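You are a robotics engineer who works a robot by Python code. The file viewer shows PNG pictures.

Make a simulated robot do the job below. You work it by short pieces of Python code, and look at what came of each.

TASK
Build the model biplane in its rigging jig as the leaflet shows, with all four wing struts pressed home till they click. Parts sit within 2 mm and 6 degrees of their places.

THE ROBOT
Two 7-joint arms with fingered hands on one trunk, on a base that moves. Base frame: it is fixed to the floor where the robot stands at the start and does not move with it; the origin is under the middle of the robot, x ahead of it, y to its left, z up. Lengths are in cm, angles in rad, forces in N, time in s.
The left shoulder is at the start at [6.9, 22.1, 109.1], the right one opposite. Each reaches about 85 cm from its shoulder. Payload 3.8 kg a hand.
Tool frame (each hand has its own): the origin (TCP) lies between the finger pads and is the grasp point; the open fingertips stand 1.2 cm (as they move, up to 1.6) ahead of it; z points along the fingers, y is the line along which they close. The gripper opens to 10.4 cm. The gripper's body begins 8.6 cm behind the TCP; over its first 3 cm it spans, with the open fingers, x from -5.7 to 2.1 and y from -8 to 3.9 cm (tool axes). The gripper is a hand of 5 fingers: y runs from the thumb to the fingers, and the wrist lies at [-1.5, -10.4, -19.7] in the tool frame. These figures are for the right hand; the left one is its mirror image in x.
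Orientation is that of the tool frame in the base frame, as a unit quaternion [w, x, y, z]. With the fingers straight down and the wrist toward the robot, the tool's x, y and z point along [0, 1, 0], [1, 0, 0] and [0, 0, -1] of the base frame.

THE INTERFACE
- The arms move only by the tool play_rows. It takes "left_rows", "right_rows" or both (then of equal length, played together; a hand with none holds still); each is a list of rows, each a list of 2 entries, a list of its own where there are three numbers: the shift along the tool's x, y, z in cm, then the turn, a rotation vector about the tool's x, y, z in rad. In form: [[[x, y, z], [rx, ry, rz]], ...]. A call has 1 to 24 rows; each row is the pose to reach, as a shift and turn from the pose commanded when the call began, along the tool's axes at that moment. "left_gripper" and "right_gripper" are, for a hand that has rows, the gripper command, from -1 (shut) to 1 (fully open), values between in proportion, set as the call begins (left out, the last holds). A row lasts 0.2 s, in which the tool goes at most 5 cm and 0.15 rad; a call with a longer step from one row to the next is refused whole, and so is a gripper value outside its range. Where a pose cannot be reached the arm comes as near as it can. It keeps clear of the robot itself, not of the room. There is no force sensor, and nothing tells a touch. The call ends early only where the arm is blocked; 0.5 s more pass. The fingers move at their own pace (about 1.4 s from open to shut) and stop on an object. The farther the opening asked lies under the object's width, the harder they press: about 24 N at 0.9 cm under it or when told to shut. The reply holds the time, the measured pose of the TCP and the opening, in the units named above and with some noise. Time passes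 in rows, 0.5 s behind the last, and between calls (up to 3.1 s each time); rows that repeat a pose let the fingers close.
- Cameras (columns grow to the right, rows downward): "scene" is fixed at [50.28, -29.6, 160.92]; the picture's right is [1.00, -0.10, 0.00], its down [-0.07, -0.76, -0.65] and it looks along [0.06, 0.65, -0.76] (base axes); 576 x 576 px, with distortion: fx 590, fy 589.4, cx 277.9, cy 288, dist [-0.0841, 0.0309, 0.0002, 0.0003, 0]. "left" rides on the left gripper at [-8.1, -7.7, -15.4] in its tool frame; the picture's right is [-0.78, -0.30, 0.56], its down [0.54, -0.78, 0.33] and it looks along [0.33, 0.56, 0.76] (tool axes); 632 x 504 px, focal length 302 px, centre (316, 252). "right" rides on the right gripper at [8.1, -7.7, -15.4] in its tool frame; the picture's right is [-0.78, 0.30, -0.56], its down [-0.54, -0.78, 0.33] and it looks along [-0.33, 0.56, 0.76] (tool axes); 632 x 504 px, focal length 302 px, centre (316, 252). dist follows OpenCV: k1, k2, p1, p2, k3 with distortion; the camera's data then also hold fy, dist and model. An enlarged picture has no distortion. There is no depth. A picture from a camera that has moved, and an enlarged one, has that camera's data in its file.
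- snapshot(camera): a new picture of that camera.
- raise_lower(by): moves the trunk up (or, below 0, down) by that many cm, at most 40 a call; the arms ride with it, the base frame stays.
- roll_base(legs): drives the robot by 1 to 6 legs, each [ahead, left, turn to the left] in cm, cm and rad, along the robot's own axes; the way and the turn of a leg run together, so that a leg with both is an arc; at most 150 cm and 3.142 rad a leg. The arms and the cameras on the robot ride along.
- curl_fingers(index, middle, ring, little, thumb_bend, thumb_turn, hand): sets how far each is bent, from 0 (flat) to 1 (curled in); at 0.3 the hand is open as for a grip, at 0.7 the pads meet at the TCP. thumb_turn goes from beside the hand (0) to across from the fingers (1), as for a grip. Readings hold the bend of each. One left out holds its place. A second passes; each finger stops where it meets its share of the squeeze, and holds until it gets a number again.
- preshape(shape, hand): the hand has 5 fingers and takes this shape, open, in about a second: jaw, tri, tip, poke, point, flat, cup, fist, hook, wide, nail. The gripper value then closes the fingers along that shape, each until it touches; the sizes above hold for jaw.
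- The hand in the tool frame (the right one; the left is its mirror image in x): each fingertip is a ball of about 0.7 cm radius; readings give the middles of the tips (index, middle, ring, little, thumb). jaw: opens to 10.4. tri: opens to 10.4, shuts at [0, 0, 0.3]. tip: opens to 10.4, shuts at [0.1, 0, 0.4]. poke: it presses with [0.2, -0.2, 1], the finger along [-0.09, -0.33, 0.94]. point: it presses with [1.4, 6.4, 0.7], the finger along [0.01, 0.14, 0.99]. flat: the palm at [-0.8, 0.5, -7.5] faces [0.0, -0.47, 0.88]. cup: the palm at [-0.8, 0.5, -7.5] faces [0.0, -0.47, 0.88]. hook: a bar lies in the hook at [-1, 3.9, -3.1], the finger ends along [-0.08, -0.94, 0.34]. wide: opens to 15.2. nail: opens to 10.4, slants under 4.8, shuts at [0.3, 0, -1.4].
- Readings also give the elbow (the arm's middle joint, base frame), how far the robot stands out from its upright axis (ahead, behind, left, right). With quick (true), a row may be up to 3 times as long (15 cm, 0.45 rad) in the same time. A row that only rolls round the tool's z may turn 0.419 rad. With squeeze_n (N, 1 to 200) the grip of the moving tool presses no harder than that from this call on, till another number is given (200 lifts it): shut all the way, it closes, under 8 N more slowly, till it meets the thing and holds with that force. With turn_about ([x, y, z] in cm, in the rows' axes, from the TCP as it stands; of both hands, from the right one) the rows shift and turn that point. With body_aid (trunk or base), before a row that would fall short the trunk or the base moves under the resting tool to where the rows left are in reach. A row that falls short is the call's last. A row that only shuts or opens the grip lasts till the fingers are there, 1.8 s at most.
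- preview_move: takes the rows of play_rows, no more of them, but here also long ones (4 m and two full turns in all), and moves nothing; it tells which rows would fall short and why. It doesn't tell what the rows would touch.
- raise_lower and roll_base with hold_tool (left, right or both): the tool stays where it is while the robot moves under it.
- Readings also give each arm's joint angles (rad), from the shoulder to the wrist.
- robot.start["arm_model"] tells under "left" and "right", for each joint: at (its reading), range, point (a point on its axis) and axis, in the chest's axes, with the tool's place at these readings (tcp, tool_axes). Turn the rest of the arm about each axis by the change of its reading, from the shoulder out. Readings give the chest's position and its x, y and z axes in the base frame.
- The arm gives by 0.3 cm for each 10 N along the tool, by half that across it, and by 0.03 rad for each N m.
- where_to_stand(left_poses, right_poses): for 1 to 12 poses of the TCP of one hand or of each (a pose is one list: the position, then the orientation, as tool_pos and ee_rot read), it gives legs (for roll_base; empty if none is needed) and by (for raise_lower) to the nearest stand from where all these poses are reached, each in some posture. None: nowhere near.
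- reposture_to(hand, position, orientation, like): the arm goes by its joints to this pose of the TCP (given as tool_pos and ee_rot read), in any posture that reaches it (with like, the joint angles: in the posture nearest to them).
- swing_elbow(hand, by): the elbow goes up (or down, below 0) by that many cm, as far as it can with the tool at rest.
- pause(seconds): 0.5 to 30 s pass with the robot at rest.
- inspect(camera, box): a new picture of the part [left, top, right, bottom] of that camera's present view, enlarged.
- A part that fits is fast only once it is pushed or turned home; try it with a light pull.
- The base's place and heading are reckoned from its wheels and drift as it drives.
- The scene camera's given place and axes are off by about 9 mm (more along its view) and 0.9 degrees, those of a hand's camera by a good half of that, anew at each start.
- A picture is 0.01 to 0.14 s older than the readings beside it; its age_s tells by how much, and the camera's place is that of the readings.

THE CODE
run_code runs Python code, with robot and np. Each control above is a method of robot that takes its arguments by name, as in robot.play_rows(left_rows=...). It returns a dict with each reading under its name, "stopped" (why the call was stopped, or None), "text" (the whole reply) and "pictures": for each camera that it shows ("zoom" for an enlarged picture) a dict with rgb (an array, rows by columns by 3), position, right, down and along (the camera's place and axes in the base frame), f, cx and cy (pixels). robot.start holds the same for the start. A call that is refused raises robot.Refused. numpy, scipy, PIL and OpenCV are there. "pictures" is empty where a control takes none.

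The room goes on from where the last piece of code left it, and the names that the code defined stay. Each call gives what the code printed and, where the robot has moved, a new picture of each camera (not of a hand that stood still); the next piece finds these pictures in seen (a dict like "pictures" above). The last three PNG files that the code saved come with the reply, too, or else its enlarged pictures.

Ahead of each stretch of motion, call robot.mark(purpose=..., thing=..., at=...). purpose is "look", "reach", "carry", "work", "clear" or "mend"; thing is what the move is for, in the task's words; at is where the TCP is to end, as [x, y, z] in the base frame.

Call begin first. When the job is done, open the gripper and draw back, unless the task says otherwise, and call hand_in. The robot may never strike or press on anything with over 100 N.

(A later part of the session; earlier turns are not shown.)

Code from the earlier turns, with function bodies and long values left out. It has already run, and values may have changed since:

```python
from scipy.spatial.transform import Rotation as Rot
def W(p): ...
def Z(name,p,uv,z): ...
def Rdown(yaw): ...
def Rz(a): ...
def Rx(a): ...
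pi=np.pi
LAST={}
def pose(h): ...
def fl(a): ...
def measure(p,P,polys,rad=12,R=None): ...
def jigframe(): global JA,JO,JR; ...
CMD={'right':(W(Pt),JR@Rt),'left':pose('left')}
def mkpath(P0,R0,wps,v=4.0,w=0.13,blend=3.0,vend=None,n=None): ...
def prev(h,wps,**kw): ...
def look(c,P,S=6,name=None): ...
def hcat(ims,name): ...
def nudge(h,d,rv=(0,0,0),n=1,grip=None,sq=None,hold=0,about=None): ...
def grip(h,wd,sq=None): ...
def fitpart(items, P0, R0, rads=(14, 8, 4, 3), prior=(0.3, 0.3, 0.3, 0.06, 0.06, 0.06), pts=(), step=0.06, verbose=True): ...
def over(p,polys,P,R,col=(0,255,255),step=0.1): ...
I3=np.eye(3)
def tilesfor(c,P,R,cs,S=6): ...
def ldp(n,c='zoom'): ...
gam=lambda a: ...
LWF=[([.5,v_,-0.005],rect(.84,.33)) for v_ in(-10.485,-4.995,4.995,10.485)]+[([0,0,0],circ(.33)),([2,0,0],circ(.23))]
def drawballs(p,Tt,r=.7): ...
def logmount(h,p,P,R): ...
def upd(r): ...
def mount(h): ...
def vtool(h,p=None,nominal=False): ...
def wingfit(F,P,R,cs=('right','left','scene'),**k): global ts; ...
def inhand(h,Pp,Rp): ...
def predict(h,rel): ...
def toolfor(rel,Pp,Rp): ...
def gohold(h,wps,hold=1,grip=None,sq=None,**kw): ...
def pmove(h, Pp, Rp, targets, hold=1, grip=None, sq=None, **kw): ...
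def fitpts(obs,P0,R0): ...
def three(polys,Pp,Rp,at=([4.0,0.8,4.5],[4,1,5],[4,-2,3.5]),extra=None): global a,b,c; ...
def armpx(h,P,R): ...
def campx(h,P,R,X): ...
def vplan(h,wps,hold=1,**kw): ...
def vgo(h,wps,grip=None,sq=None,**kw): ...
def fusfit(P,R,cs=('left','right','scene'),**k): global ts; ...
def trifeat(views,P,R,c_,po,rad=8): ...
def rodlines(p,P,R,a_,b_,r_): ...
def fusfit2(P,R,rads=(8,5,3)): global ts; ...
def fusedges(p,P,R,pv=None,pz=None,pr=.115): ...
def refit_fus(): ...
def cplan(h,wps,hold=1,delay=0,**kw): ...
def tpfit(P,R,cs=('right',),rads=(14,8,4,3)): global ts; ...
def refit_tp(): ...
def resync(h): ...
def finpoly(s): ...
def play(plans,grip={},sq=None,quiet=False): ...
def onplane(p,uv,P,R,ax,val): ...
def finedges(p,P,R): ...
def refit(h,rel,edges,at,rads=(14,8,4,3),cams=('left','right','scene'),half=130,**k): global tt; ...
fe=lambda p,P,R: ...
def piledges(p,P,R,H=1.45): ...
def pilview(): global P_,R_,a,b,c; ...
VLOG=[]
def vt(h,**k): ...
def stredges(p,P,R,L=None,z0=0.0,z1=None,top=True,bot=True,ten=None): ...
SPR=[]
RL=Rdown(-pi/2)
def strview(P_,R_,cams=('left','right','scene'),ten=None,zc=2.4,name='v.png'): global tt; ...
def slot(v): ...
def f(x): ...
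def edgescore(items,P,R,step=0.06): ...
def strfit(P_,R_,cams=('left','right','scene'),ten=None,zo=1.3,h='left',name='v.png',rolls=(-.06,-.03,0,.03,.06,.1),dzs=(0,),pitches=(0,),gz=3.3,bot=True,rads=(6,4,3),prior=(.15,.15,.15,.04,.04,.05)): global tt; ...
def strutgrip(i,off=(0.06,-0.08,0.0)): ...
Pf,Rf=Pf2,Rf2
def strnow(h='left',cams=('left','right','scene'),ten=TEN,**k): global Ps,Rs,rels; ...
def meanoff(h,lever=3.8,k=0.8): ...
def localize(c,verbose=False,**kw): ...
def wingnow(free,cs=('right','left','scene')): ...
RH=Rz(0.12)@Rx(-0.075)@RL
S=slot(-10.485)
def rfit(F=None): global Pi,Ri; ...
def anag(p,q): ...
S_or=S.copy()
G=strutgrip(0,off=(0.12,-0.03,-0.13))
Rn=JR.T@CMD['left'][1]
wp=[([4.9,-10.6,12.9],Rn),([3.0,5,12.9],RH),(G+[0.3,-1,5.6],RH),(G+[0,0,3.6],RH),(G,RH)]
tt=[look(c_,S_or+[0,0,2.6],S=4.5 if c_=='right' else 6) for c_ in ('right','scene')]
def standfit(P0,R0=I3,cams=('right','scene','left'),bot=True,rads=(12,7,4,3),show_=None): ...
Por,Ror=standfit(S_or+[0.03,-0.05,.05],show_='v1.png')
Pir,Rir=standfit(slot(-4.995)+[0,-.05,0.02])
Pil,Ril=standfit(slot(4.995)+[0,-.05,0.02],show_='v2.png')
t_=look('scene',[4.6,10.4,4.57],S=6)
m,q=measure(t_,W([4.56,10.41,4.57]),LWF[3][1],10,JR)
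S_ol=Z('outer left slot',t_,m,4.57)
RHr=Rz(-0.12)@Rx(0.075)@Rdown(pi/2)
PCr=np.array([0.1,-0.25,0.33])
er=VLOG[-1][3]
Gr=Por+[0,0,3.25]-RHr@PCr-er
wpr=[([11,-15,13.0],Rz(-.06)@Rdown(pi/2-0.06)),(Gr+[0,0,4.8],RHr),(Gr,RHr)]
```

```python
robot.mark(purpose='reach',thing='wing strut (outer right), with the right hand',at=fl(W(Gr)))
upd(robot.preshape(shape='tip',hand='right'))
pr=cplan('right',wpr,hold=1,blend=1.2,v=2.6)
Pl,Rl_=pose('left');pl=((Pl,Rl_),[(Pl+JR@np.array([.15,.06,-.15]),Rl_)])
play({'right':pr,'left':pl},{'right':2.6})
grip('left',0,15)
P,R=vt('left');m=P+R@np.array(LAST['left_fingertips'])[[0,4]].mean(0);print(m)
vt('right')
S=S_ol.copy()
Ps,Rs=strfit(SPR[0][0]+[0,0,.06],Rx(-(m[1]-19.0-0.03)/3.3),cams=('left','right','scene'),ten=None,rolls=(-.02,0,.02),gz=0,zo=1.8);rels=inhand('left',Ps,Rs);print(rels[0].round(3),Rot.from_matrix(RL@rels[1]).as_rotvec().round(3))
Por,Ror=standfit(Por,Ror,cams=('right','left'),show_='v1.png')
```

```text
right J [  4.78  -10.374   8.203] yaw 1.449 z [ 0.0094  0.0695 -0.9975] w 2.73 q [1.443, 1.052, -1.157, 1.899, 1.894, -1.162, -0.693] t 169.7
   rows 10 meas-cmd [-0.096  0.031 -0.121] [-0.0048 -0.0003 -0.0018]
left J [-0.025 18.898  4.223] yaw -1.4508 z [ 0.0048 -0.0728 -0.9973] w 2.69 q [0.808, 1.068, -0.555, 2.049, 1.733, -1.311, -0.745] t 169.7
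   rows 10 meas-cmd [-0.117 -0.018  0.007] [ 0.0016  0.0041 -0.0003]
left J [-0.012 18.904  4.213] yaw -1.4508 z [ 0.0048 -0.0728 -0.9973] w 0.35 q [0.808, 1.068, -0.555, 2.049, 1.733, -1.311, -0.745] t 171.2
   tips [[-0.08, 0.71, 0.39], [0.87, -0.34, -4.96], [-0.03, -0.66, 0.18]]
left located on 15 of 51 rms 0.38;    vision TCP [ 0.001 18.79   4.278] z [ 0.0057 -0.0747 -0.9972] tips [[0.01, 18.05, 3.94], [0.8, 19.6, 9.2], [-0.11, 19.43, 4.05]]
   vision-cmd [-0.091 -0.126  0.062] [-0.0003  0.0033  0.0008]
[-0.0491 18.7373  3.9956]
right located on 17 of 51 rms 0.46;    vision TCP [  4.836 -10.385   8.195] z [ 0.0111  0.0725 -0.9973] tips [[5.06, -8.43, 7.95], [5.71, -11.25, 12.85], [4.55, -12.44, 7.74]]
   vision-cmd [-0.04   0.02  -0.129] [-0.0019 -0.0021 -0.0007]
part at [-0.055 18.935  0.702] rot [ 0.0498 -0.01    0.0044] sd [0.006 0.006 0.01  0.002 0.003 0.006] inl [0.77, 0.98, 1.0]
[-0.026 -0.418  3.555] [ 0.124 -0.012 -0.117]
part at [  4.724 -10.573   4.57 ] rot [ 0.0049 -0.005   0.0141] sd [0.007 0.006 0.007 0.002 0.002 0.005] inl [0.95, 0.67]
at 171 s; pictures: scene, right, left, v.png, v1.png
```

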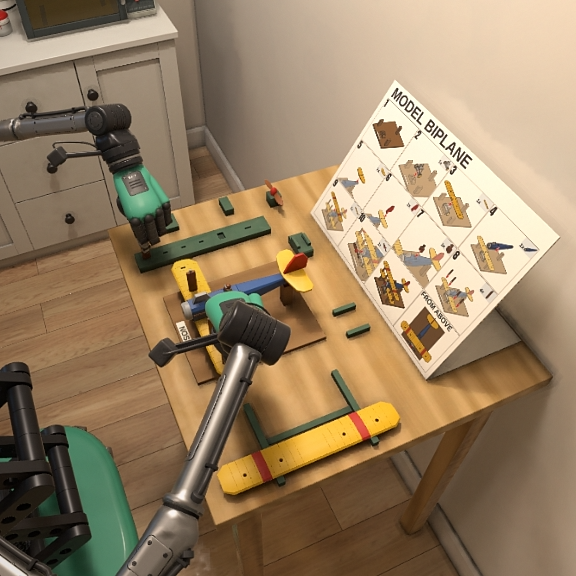

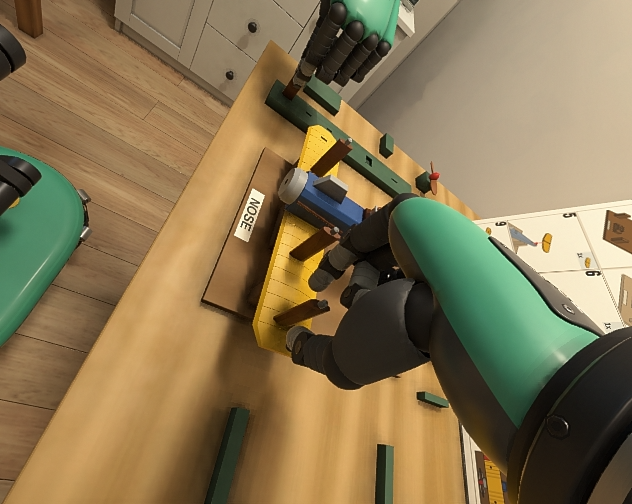

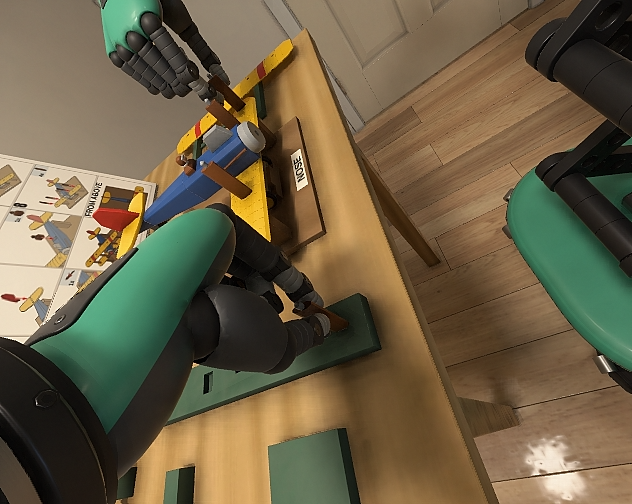

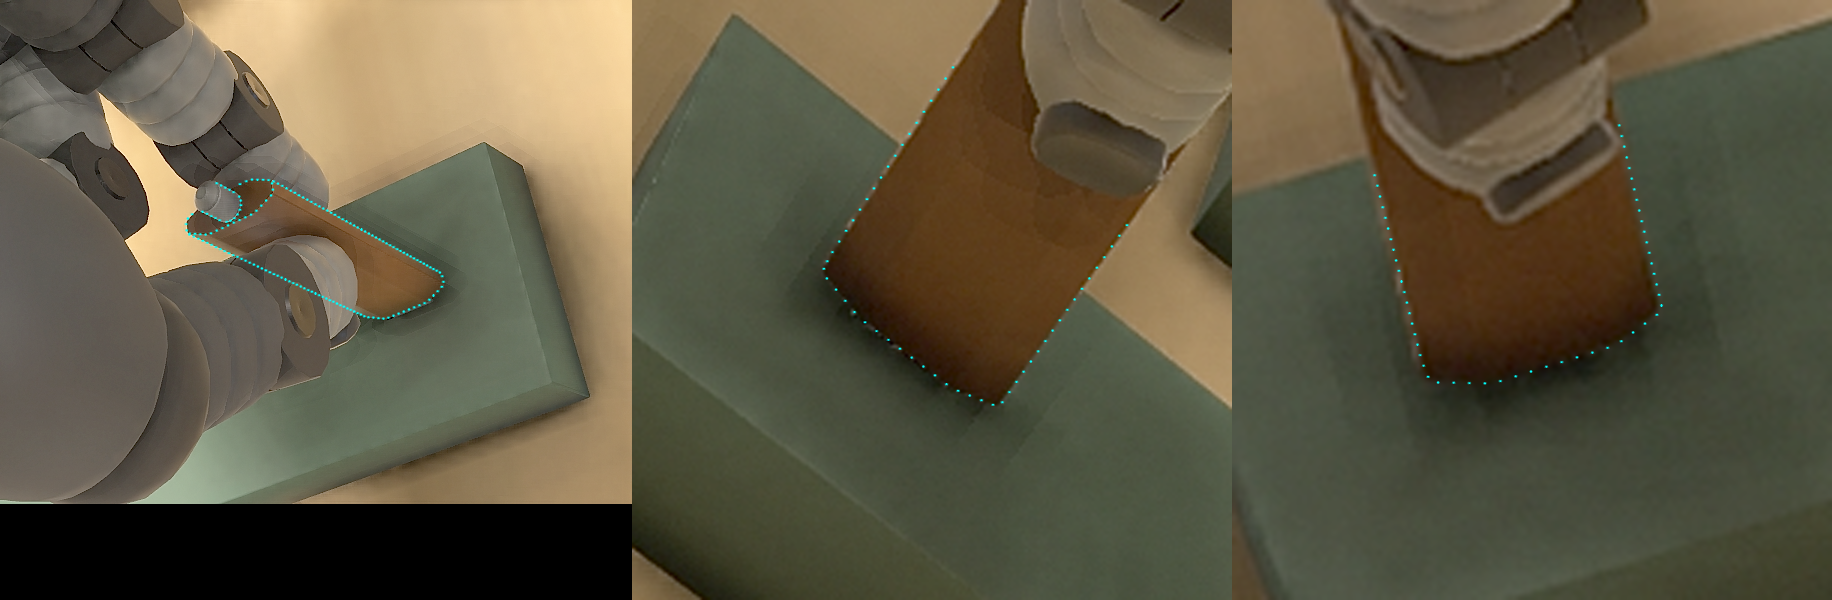

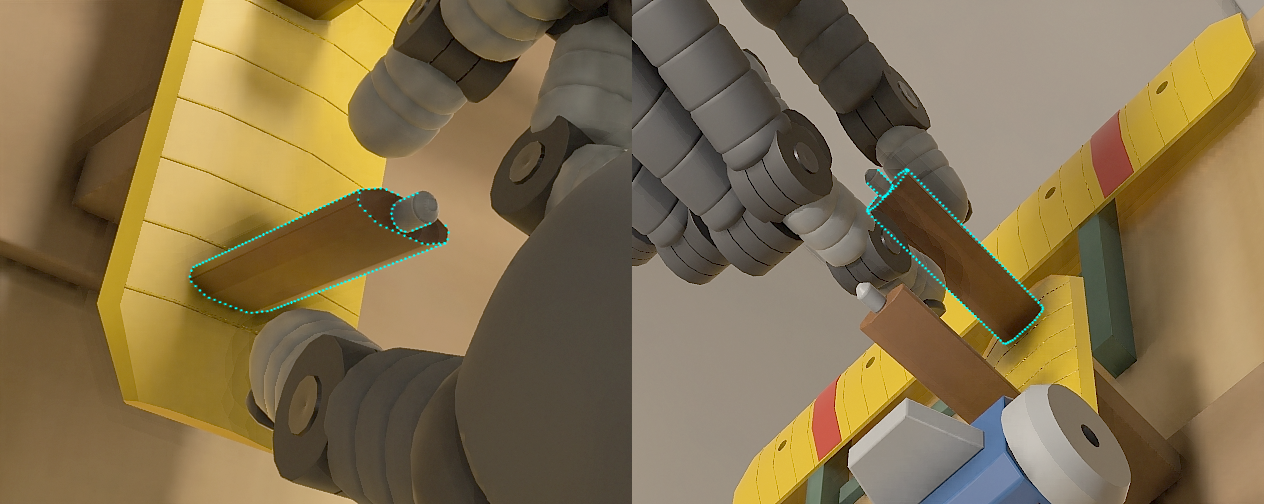

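```python
Rsl=Rz(0.0075)
def pplan(h,Pp,Rp,targets,hold=1,**kw):
    P,R=vtool(h);wps=[]
    for Pt_,Rt_ in targets:
        Q=Rt_@Rp.T;wps.append((W(np.array(Pt_,float)+Q@(P-Pp)),JR@Q@R))
    ref=(W(P),JR@R);ps=mkpath(ref[0],ref[1],wps,**kw);return ref,ps+[ps[-1]]*hold
robot.mark(purpose='carry',thing='wing strut (outer left)',at=fl(W(toolfor(rels,S,Rsl)[0])))
tg=[(Ps+[0,0,3.2],Rs),([1.2,17.2,6.8],Rx(.03)),(S+[-.2,.3,2.8],Rsl),(S+[0,0,1.1],Rsl)]
Pr_,Rr_=pose('right')
play({'left':pplan('left',Ps,Rs,tg,v=2.8,blend=1.0),'right':((Pr_,Rr_),[(Pr_,Rr_)])},{'right':0},sq=15)
strnow(rolls=(-.04,-.02,0,.03,.06),dzs=(0,.06))
print(LAST['right_fingertips'])
Por,Ror=standfit(Por,Ror,cams=('right','left'),show_='v1.png')
```

```text
left J [ 4.764 10.678  9.063] yaw -1.4435 z [-0.0035 -0.12   -0.9928] w 0.31 q [1.086, 0.745, -0.682, 1.874, 1.618, -1.41, -0.569] t 173.3
   rows 8 meas-cmd [ 0.056  0.098 -0.136] [0.004  0.0033 0.0024]
right J [  4.793 -10.367   8.203] yaw 1.449 z [ 0.0094  0.0695 -0.9975] w 0.3 q [1.443, 1.052, -1.157, 1.899, 1.892, -1.162, -0.693] t 173.3
   rows 8 meas-cmd [-0.083  0.038 -0.121] [-0.0048 -0.0003 -0.0018]
left located on 18 of 46 rms 0.33;    vision TCP [ 4.767 10.555  9.128] z [-0.0029 -0.1211 -0.9926] tips [[4.77, 9.8, 8.83], [5.52, 11.71, 14.98], [4.65, 11.18, 8.87]]
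   vision-cmd [ 0.058 -0.024 -0.071] [0.0029 0.0025 0.0009]
right located on 16 of 51 rms 0.28; part at [ 4.649 10.498  5.629] rot [-0.0065  0.0042  0.0039] sd [0.005 0.005 0.006 0.002 0.002 0.006] inl [0.8, 0.8, 0.9]
   in-hand [-0.061 -0.377  3.48 ] [ 0.115 -0.006 -0.12 ] shift (J) [-0.029 -0.035  0.079] [-0.01   0.005 -0.004] pinch in strut [ 0.05 -0.03  3.22] 
   tenon tip - slot [0.097 0.07  0.599] shoulder gap 1.059 tips [[-0.08, 0.71, 0.39], [-0.03, -0.66, 0.18]]
[[0.42, 0.64, 0.44], [-0.88, -0.41, -5.34], [-2.5, -0.74, -6.24], [-3.65, -0.73, -6.76], [0.14, -0.85, 0.15]]
part at [  4.668 -10.578   4.571] rot [-0.0122  0.0047 -0.0267] sd [0.008 0.008 0.011 0.003 0.003 0.01 ] inl [0.43, 0.61]
at 173 s; pictures: scene, right, left, v.png, v1.png
```

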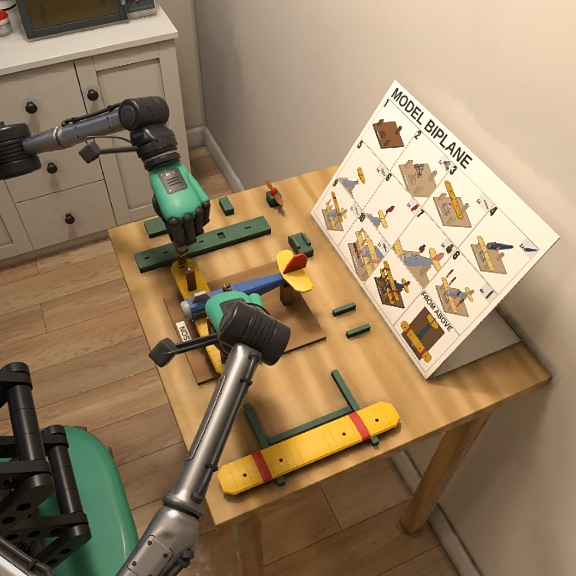

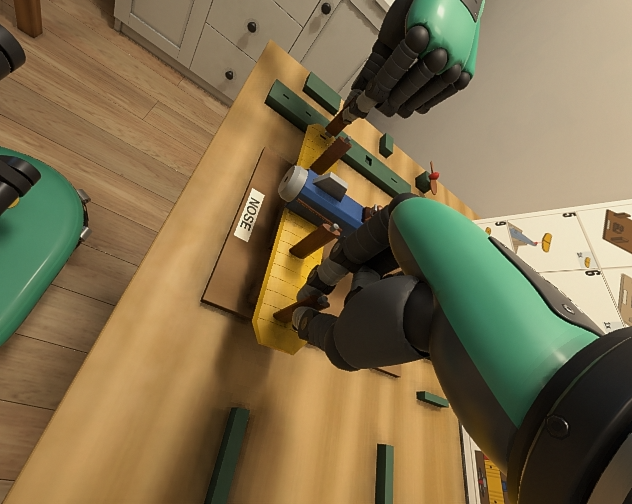

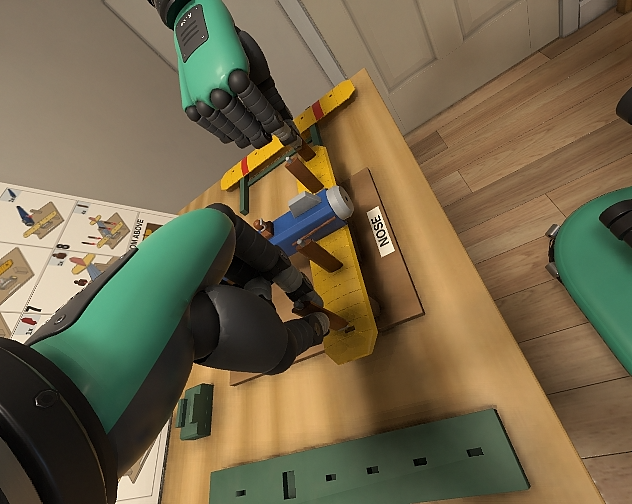

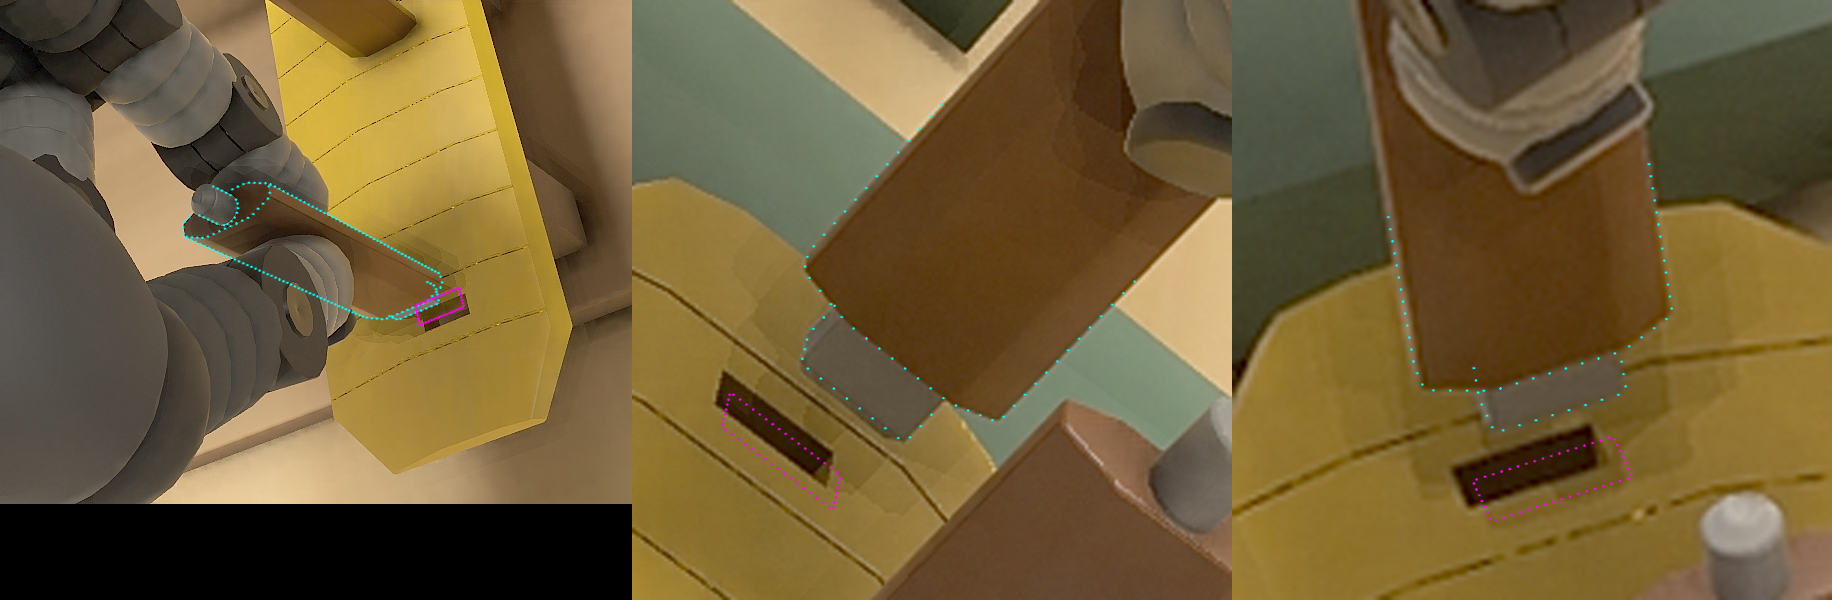

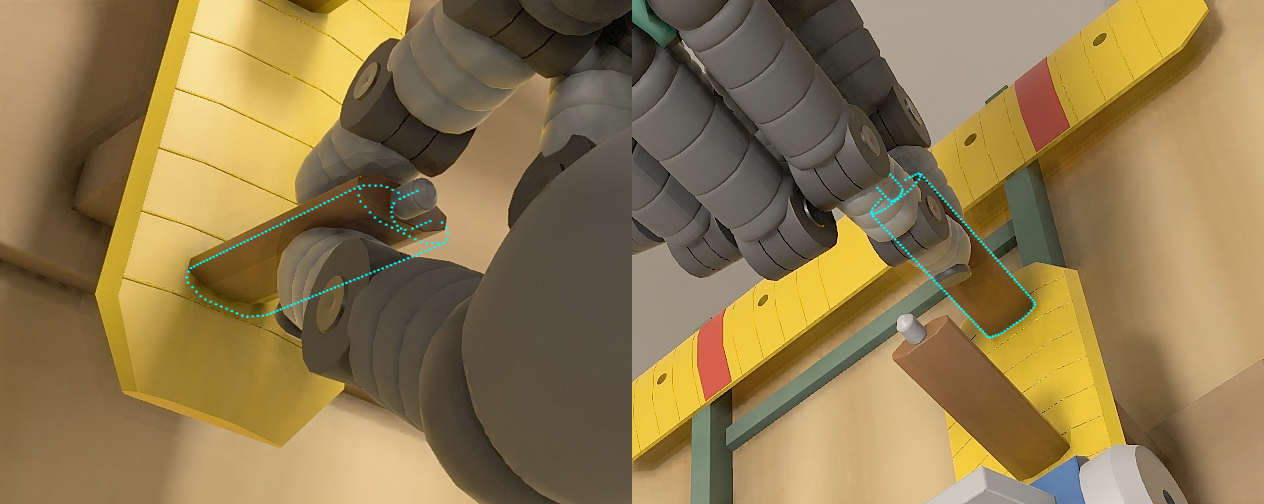

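```python
def slotnow(rad=14):
    vs=[look(c_,S,S=6) for c_ in ('left','right','scene')];return S+trifeat(vs,S,Rsl,[0,0,0],LWF[3][1],rad)
S=slotnow();S=slotnow(6);print(S)
def heldfit(P0,R0,h='right',name='v1.png',dys=(0,),**k):
    o='left' if h=='right' else 'right'
    return strfit(P0,R0,cams=(h,o),h=h,ten=None,zo=1.5,name=name,**k)
Por,Ror=heldfit(np.array([4.68,-10.45,4.6]),Rx(-0.005),rolls=(-.02,0,.02),gz=0,dzs=(-.03,.05))
Pir,Rir=standfit(Pir+[0,.12,0],cams=('right','left'))
Pil,Ril=standfit(Pil+[-.05,.12,0])
Pf2,Rf2=fusfit2(Pf,Rf)
```

```text
[0 0 0] -> [-0.081  0.148 -0.007] [0.003 0.011 0.012]
[0 0 0] -> [-0.002 -0.003  0.005] [0.001 0.004 0.005]
[ 4.4672 10.57    4.5671]
part at [  4.613 -10.424   4.66 ] rot [ 0.0024 -0.0071  0.0138] sd [0.007 0.006 0.008 0.002 0.003 0.006] inl [0.72, 0.71]
part at [ 4.587 -4.898  4.602] rot [ 0.0021 -0.0031  0.0078] sd [0.006 0.008 0.006 0.002 0.002 0.007] inl [0.98, 0.82]
part at [4.505 5.073 4.571] rot [-0.0021  0.0009  0.008 ] sd [0.005 0.008 0.005 0.002 0.002 0.008] inl [0.93, 0.98, 0.88]
part at [4.017 0.049 4.577] rot [-0.0093 -0.0004 -0.0078] sd [0.004 0.012 0.002 0.003 0.001 0.001] inl [0.69, 0.67, 0.6, 0.0, 0.76, 0.0, 0.48, 0.21]
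at 173 s; pictures: v1.png
```

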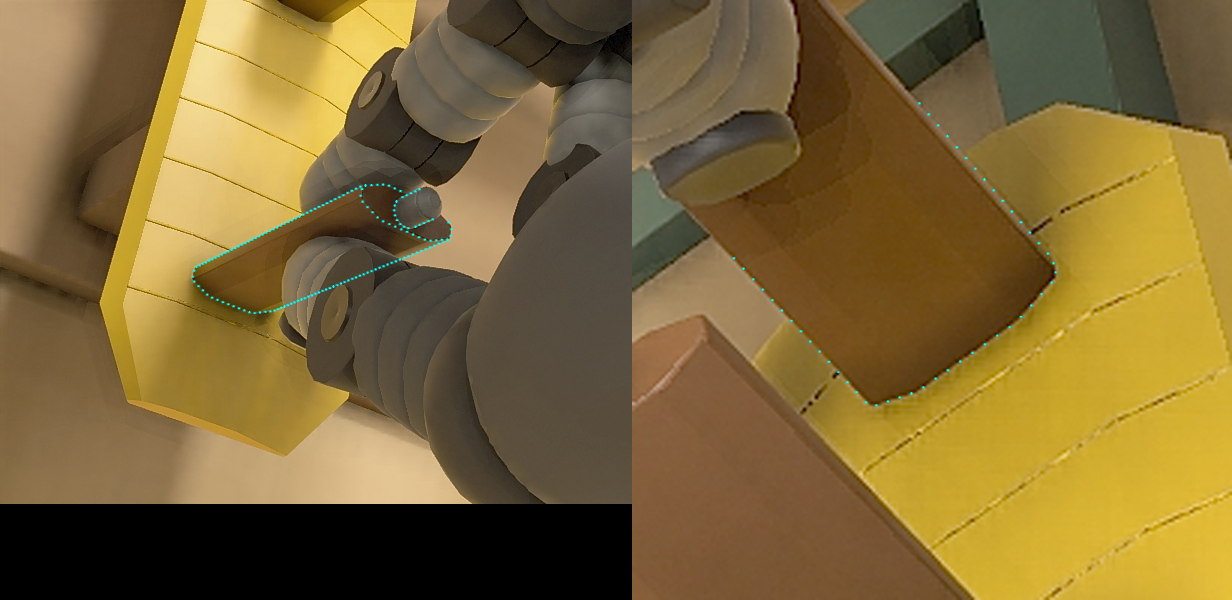

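```python
d=S+[0,0,.72]-(Ps+Rs@[0,0,-.46]+[0,0,.46]);print(d)
nudge('left',d,n=2,hold=1)
strnow(rolls=(-.02,0,.02),dzs=(0,))
S=slotnow(6);print(S)
```

```text
[-0.1804  0.0753 -0.3419]
left J [ 4.698 10.605  8.753] yaw -1.4411 z [-0.0034 -0.12   -0.9928] w 0.31 q [1.073, 0.752, -0.682, 1.885, 1.616, -1.403, -0.571] t 174.3
   rows 3 meas-cmd [ 0.168 -0.049 -0.103] [0.004  0.0035 0.0048]
left located on 17 of 46 rms 0.3;    vision TCP [ 4.543 10.611  8.794] z [-0.0021 -0.1212 -0.9926] tips [[4.55, 9.85, 8.49], [5.29, 11.76, 14.65], [4.43, 11.24, 8.54]]
   vision-cmd [ 0.014 -0.043 -0.062] [0.0028 0.0018 0.0021]
right located on 15 of 51 rms 0.29; part at [ 4.424 10.55   5.293] rot [-0.0072  0.0044  0.0017] sd [0.005 0.005 0.006 0.002 0.002 0.006] inl [0.78, 0.74, 0.65]
   in-hand [-0.066 -0.375  3.482] [ 0.114 -0.005 -0.124] shift (J) [-0.004 -0.003 -0.002] [-0.001  0.001 -0.003] pinch in strut [ 0.05 -0.03  3.22] 
   tenon tip - slot [-0.045 -0.023  0.266] shoulder gap 0.726 tips [[-0.08, 0.71, 0.39], [-0.03, -0.66, 0.18]]
[0 0 0] -> [-19.728 -62.676  40.696] [0.]
[-15.2608 -52.1063  45.2627]
at 174 s; pictures: scene, left, v.png
```

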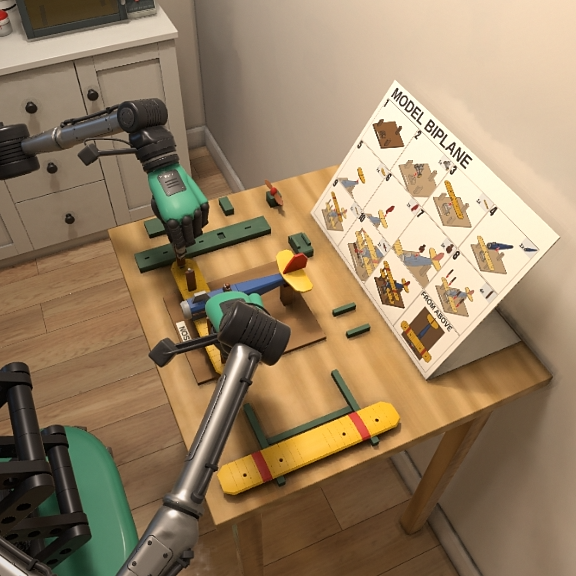

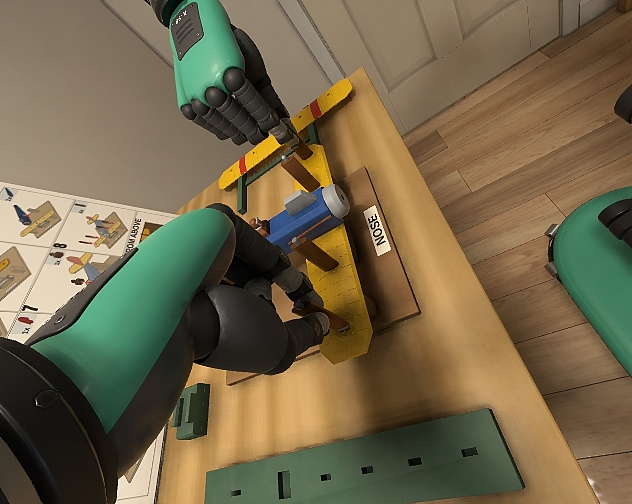

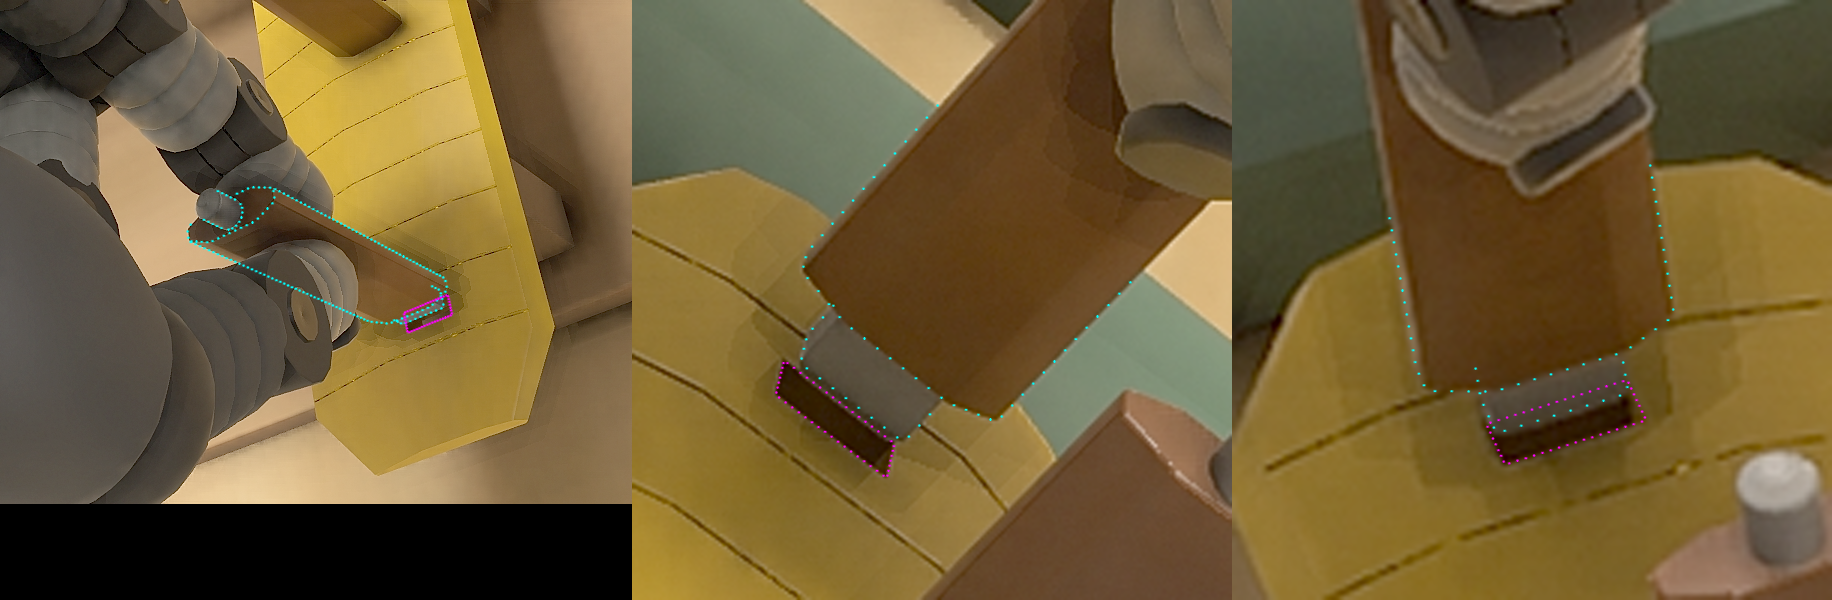

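```python
S=np.array([4.467,10.57,4.567])
Pl,Rl_=pose('left');ps=[(Pl+JR@np.array(d),Rl_) for d in ([.035,.015,-.1],[.035,.015,-.3],[.035,.015,-.5],[.035,.015,-.6],[.035,.015,-.6])]
play({'left':((Pl,Rl_),ps)})
strnow(ten=None,rolls=(-.02,0,.02),dzs=(0,.15))
Por,Ror=heldfit(Por,Ror,rolls=(0,),gz=0)
Pir,Rir=standfit(Pir,cams=('right','left'))
Pil,Ril=standfit(Pil)
```

```text
left J [ 4.553 10.642  8.083] yaw -1.4411 z [-0.0034 -0.12   -0.9928] w 0.32 q [1.061, 0.754, -0.684, 1.885, 1.611, -1.395, -0.579] t 175.4
   rows 5 meas-cmd [-0.014 -0.024 -0.174] [0.004  0.0035 0.0048]
left located on 16 of 46 rms 0.31;    vision TCP [ 4.584 10.611  8.193] z [-0.0029 -0.1214 -0.9926] tips [[4.59, 9.85, 7.89], [5.33, 11.77, 14.04], [4.47, 11.24, 7.94]]
   vision-cmd [ 0.017 -0.055 -0.063] [0.0025 0.0026 0.0017]
right located on 14 of 51 rms 0.31; part at [ 4.467 10.547  4.702] rot [-0.0075  0.0027  0.0012] sd [0.006 0.006 0.009 0.002 0.003 0.006] inl [0.78, 0.79, 0.62]
   in-hand [-0.061 -0.371  3.473] [ 0.114 -0.007 -0.124] shift (J) [ 0.005 -0.002  0.009] [-0.    -0.002 -0.   ] pinch in strut [ 0.06 -0.03  3.21] 
   tenon tip - slot [-0.002 -0.027 -0.325] shoulder gap 0.135 tips [[-0.08, 0.71, 0.39], [-0.03, -0.66, 0.18]]
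part at [  4.569 -10.418   4.666] rot [ 0.0023 -0.0075  0.0124] sd [0.007 0.006 0.008 0.002 0.003 0.006] inl [0.77, 0.77]
part at [ 4.554 -4.899  4.606] rot [ 0.0004 -0.0023  0.006 ] sd [0.006 0.009 0.006 0.002 0.002 0.007] inl [0.97, 0.86]
part at [4.502 5.072 4.57 ] rot [-0.004   0.0003  0.0059] sd [0.005 0.008 0.005 0.002 0.002 0.007] inl [0.92, 0.9, 0.9]
at 175 s; pictures: scene, left, v.png, v1.png
```

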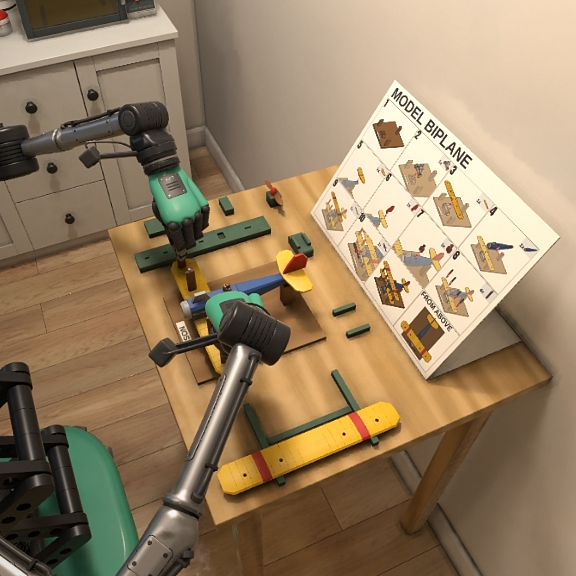

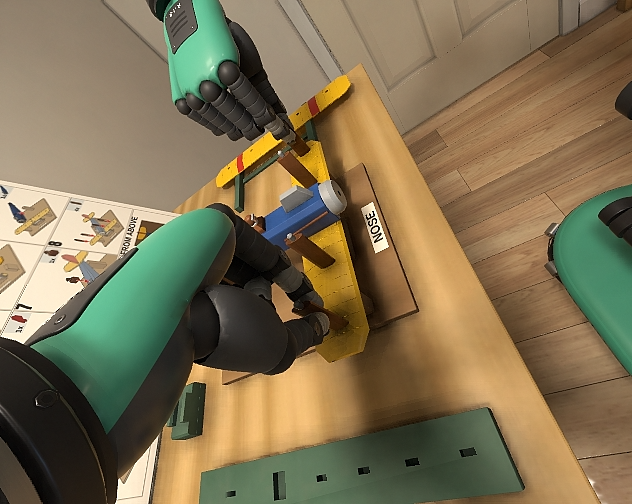

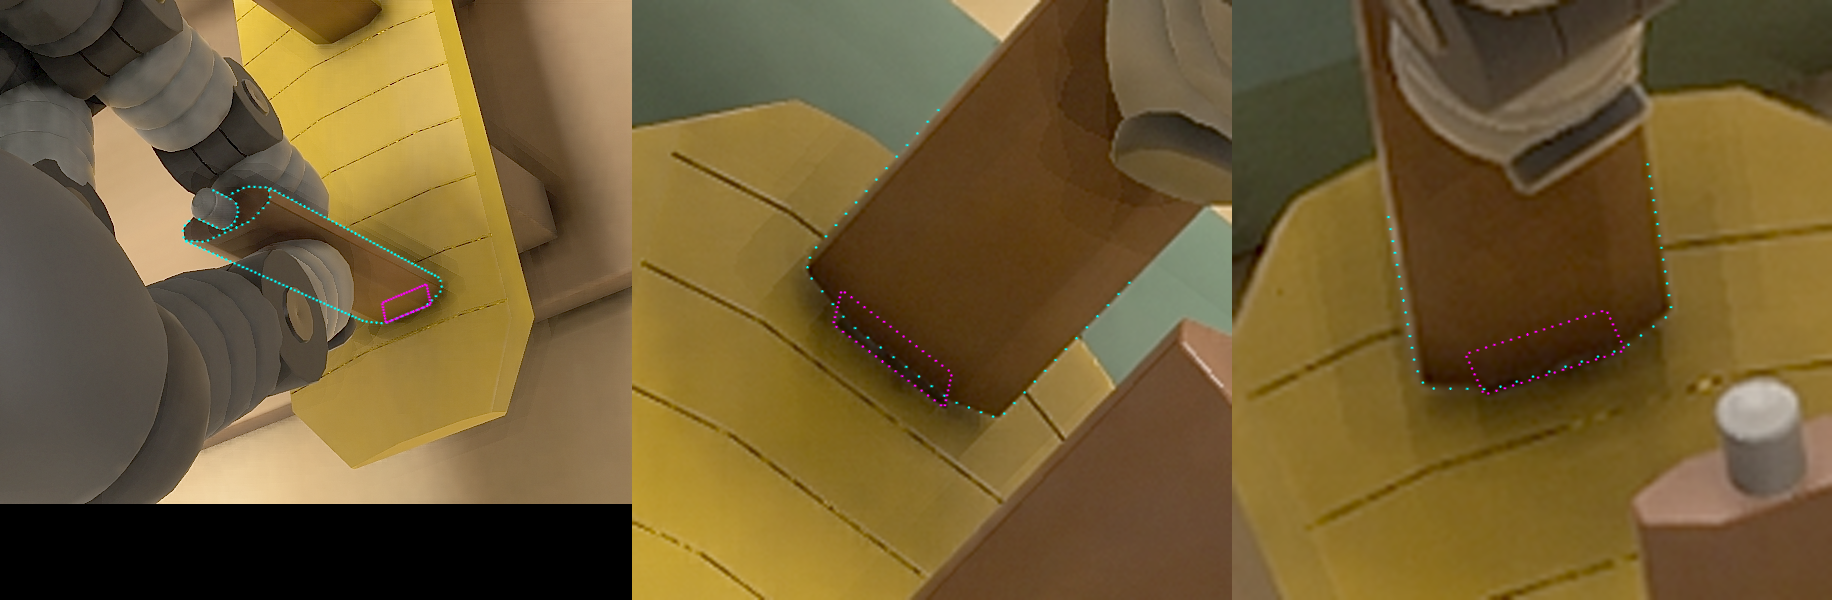

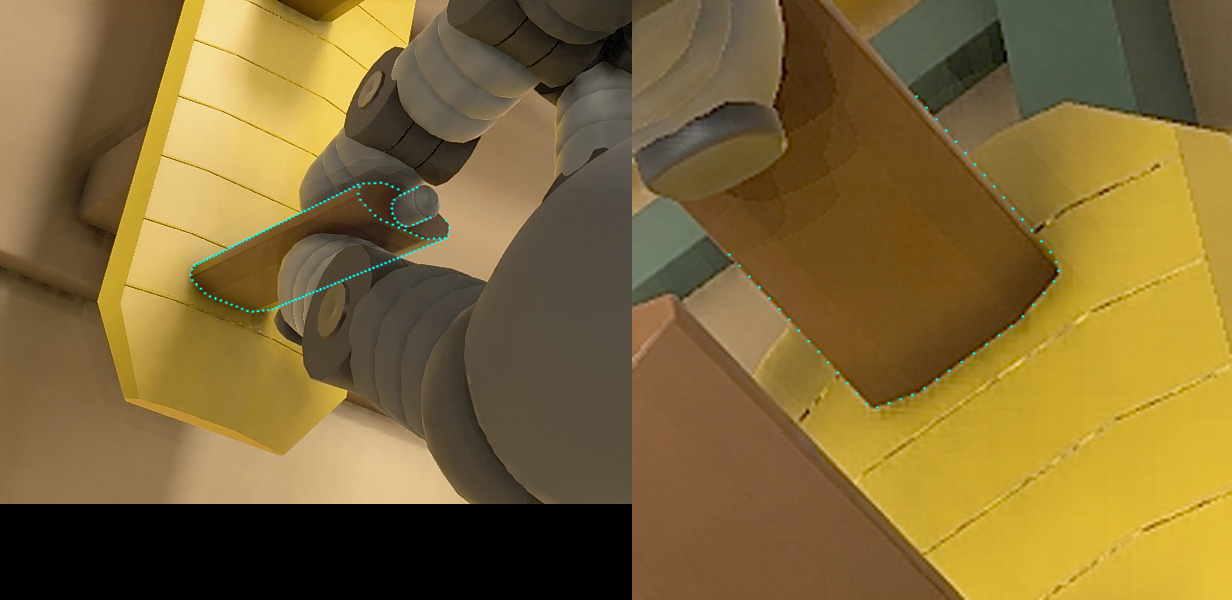

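```python
def both(dl,dr,n=4,hold=1,grip={}):
    pl={}
    for h,d in (('left',dl),('right',dr)):
        P,R=pose(h);ps=[(P+JR@np.array(d,float)*i/n,R) for i in range(1,n+1)];pl[h]=((P,R),ps+[ps[-1]]*hold)
    return play(pl,grip)
def allstruts():
    global Por,Ror,Pir,Rir,Pil,Ril
    vt('right');Por,Ror=heldfit(*predict('right',relr),rolls=(0,),gz=0,dzs=(0,.06,-.06));r_=inhand('right',Por,Ror);print('   right in-hand',r_[0].round(3))
    dz=(Ps[2]+Por[2])/2-(Pil[2]+Pir[2])/2-.02
    Pir,Rir=standfit(Pir+[0,0,dz*.7],cams=('right','left'))
    Pil,Ril=standfit(Pil+[0,0,dz*.7])
    print('z of struts L..R',np.round([Ps[2],Pil[2],Pir[2],Por[2]],3))
vt('right');relr=inhand('right',Por,Ror);print(relr[0])
robot.mark(purpose='work',thing='both outer wing struts: press home',at=fl(W(toolfor(rels,S,Rsl)[0])))
both([0,0,-.47],[0,0,-.43])
strnow(ten=None,rolls=(-.02,0,.02),dzs=(0,.08));allstruts()
```

```text
right located on 19 of 51 rms 0.31;    vision TCP [  4.85  -10.391   8.191] z [ 0.0111  0.0725 -0.9973] tips [[4.51, -9.67, 7.8], [5.7, -11.16, 14.07], [4.51, -11.16, 7.99]]
   vision-cmd [-0.027  0.014 -0.133] [-0.0019 -0.0021 -0.0012]
[ 0.2831 -0.3189  3.5112]
left J [ 4.435 10.67   7.983] yaw -1.4438 z [ 0.0004 -0.1203 -0.9927] w 0.33 q [1.056, 0.754, -0.684, 1.883, 1.607, -1.389, -0.586] t 176.5
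   rows 5 meas-cmd [-0.133  0.006  0.196] [ 0.0037 -0.0006  0.0027]
right J [  4.888 -10.462   8.063] yaw 1.4513 z [ 0.0122  0.0731 -0.9973] w 0.29 q [1.438, 1.051, -1.157, 1.894, 1.89, -1.157, -0.7] t 176.5
   rows 5 meas-cmd [ 0.012 -0.059  0.169] [-0.0013 -0.0032  0.0003]
left located on 14 of 46 rms 0.47;    vision TCP [ 4.566 10.636  8.03 ] z [ 0.0002 -0.1229 -0.9924] tips [[4.58, 9.88, 7.73], [5.3, 11.8, 13.88], [4.45, 11.26, 7.77]]
   vision-cmd [-0.002 -0.029  0.244] [ 0.0011 -0.0004  0.0022]
right located on 15 of 51 rms 0.29; part at [ 4.503 10.561  4.599] rot [-0.0071 -0.0113 -0.0024] sd [0.006 0.006 0.007 0.002 0.003 0.007] inl [0.77, 0.72, 0.74]
   in-hand [-0.019 -0.353  3.414] [ 0.115 -0.018 -0.129] shift (J) [ 0.044 -0.005  0.06 ] [ 0.002 -0.011 -0.004] pinch in strut [ 0.05 -0.01  3.15] 
   tenon tip - slot [ 0.041 -0.012 -0.428] shoulder gap 0.032 tips [[-0.08, 0.71, 0.39], [-0.03, -0.66, 0.18]]
right located on 19 of 51 rms 0.5;    vision TCP [  4.888 -10.396   8.045] z [ 0.0136  0.0741 -0.9972] tips [[4.55, -9.68, 7.65], [5.72, -11.18, 13.93], [4.55, -11.17, 7.84]]
   vision-cmd [0.012 0.007 0.152] [-0.0003 -0.0045 -0.0012]
part at [  4.596 -10.422   4.584] rot [ 0.0021 -0.01    0.0072] sd [0.007 0.006 0.008 0.002 0.003 0.006] inl [0.74, 0.77]
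   right in-hand [ 0.303 -0.322  3.446]
part at [ 4.578 -4.901  4.547] rot [ 0.0041 -0.0045  0.0057] sd [0.006 0.009 0.006 0.003 0.002 0.007] inl [0.97, 0.86]
part at [4.525 5.072 4.552] rot [-0.     -0.0019  0.0056] sd [0.005 0.009 0.005 0.002 0.002 0.007] inl [0.93, 0.95, 0.89]
z of struts L..R [4.599 4.552 4.547 4.584]
at 177 s; pictures: scene, v.png, v1.png
```

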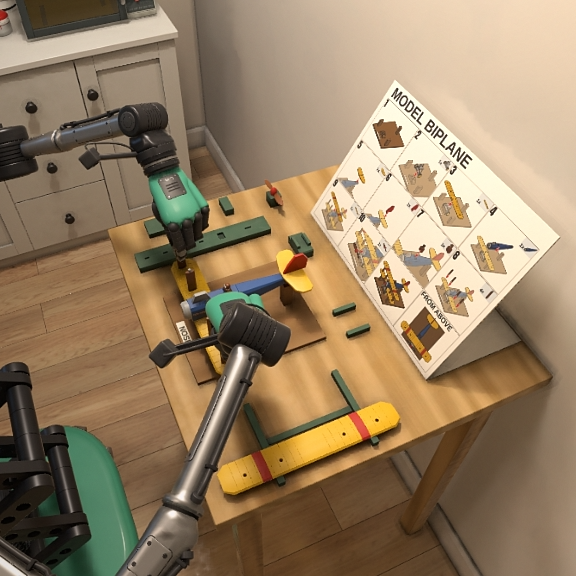

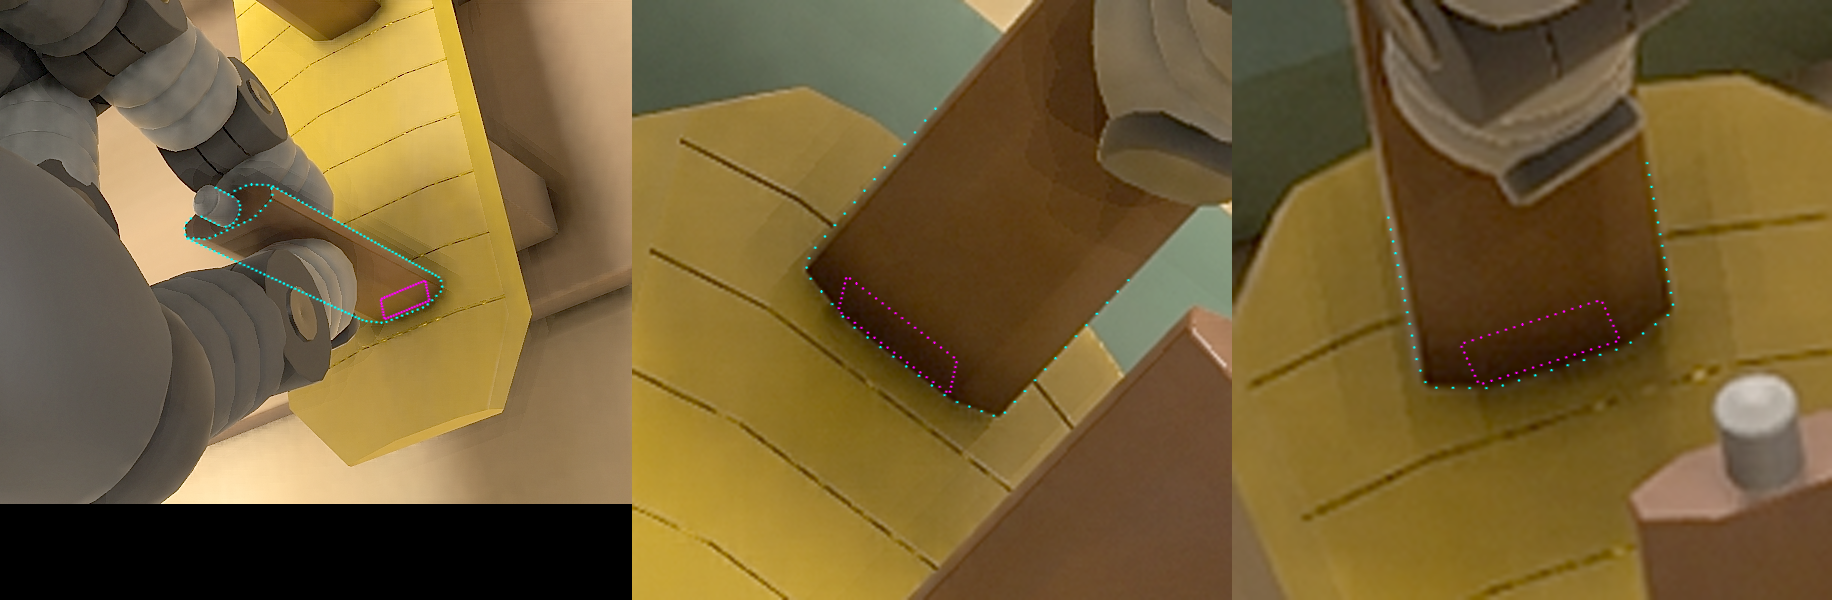

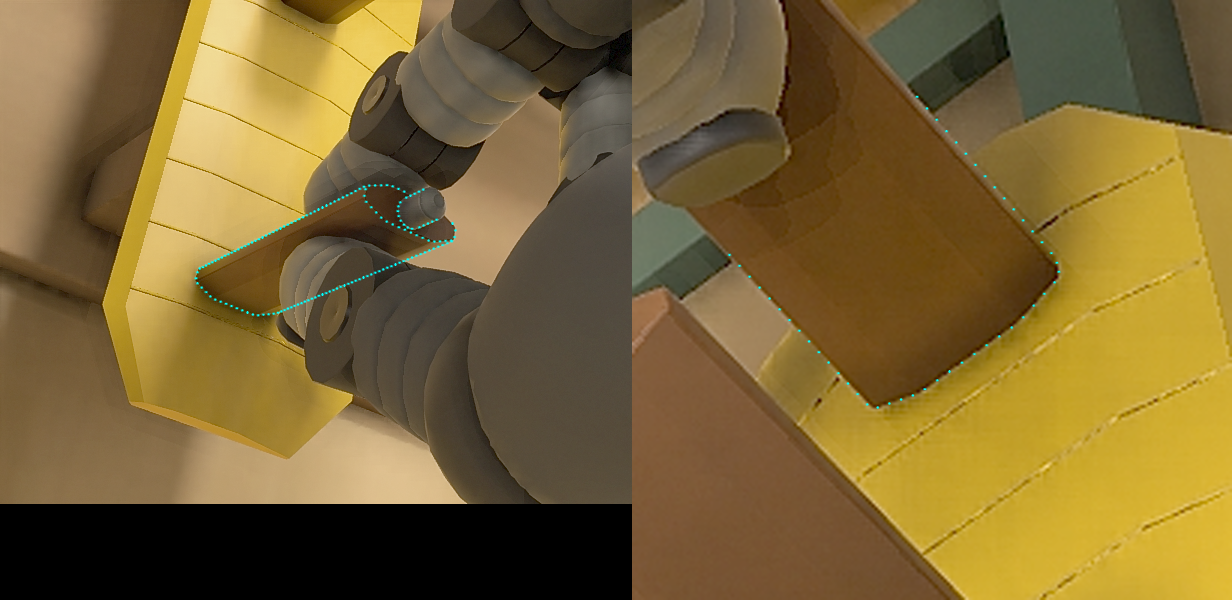

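```python
robot.mark(purpose='work',thing='both outer wing struts: light pull',at=fl(np.array(LAST['left_tool_pos'])+[0,0,.2]))
both([0,0,.6],[0,0,.58],n=3)
strnow(ten=None,rolls=(-.02,0,.02),dzs=(0,-.06));allstruts()
```

```text
left J [ 4.531 10.607  8.263] yaw -1.4434 z [-0.0055 -0.1198 -0.9928] w 0.33 q [1.065, 0.752, -0.684, 1.881, 1.611, -1.398, -0.581] t 177.5
   rows 4 meas-cmd [-0.038 -0.059 -0.124] [0.0042 0.0053 0.0023]
right J [  4.882 -10.418   8.273] yaw 1.4513 z [ 0.0117  0.0711 -0.9974] w 0.27 q [1.445, 1.049, -1.152, 1.895, 1.894, -1.168, -0.693] t 177.5
   rows 4 meas-cmd [ 0.004 -0.014 -0.201] [-0.0033 -0.0028  0.0003]
left located on 16 of 46 rms 0.31;    vision TCP [ 4.635 10.625  8.217] z [-0.0032 -0.1209 -0.9927] tips [[4.53, 9.89, 8.09], [5.39, 11.78, 14.07], [4.52, 11.25, 7.96]]
   vision-cmd [ 0.066 -0.041 -0.169] [0.0031 0.0028 0.0013]
right located on 15 of 51 rms 0.32; part at [ 4.494 10.539  4.732] rot [-0.0147  0.0032 -0.0015] sd [0.006 0.006 0.008 0.002 0.003 0.006] inl [0.8, 0.75, 0.81]
   in-hand [-0.087 -0.349  3.47 ] [ 0.106 -0.007 -0.126] shift (J) [-0.067 -0.019 -0.054] [-0.009  0.011  0.002] pinch in strut [ 0.02 -0.02  3.29] 
   tenon tip - slot [ 0.026 -0.038 -0.295] shoulder gap 0.165 tips [[-0.19, 0.7, 0.22], [-0.03, -0.66, 0.18]]
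right located on 20 of 51 rms 0.33;    vision TCP [  4.928 -10.418   8.35 ] z [ 0.0107  0.0724 -0.9973] tips [[4.59, -9.7, 7.96], [5.78, -11.19, 14.23], [4.59, -11.19, 8.15]]
   vision-cmd [ 0.05  -0.014 -0.124] [-0.002  -0.0016 -0.0007]
part at [  4.581 -10.439   4.823] rot [0.0017 0.0054 0.0097] sd [0.007 0.006 0.008 0.002 0.003 0.006] inl [0.74, 0.77]
   right in-hand [ 0.349 -0.321  3.513]
part at [ 4.558 -4.932  4.753] rot [-0.0033  0.0122  0.0058] sd [0.006 0.01  0.006 0.003 0.002 0.007] inl [0.91, 0.87]
part at [4.514 5.04  4.708] rot [-0.0082  0.0127  0.0062] sd [0.005 0.008 0.005 0.002 0.002 0.007] inl [0.88, 0.9, 0.91]
z of struts L..R [4.732 4.708 4.753 4.823]
at 178 s; pictures: scene, right, v.png, v1.png
```

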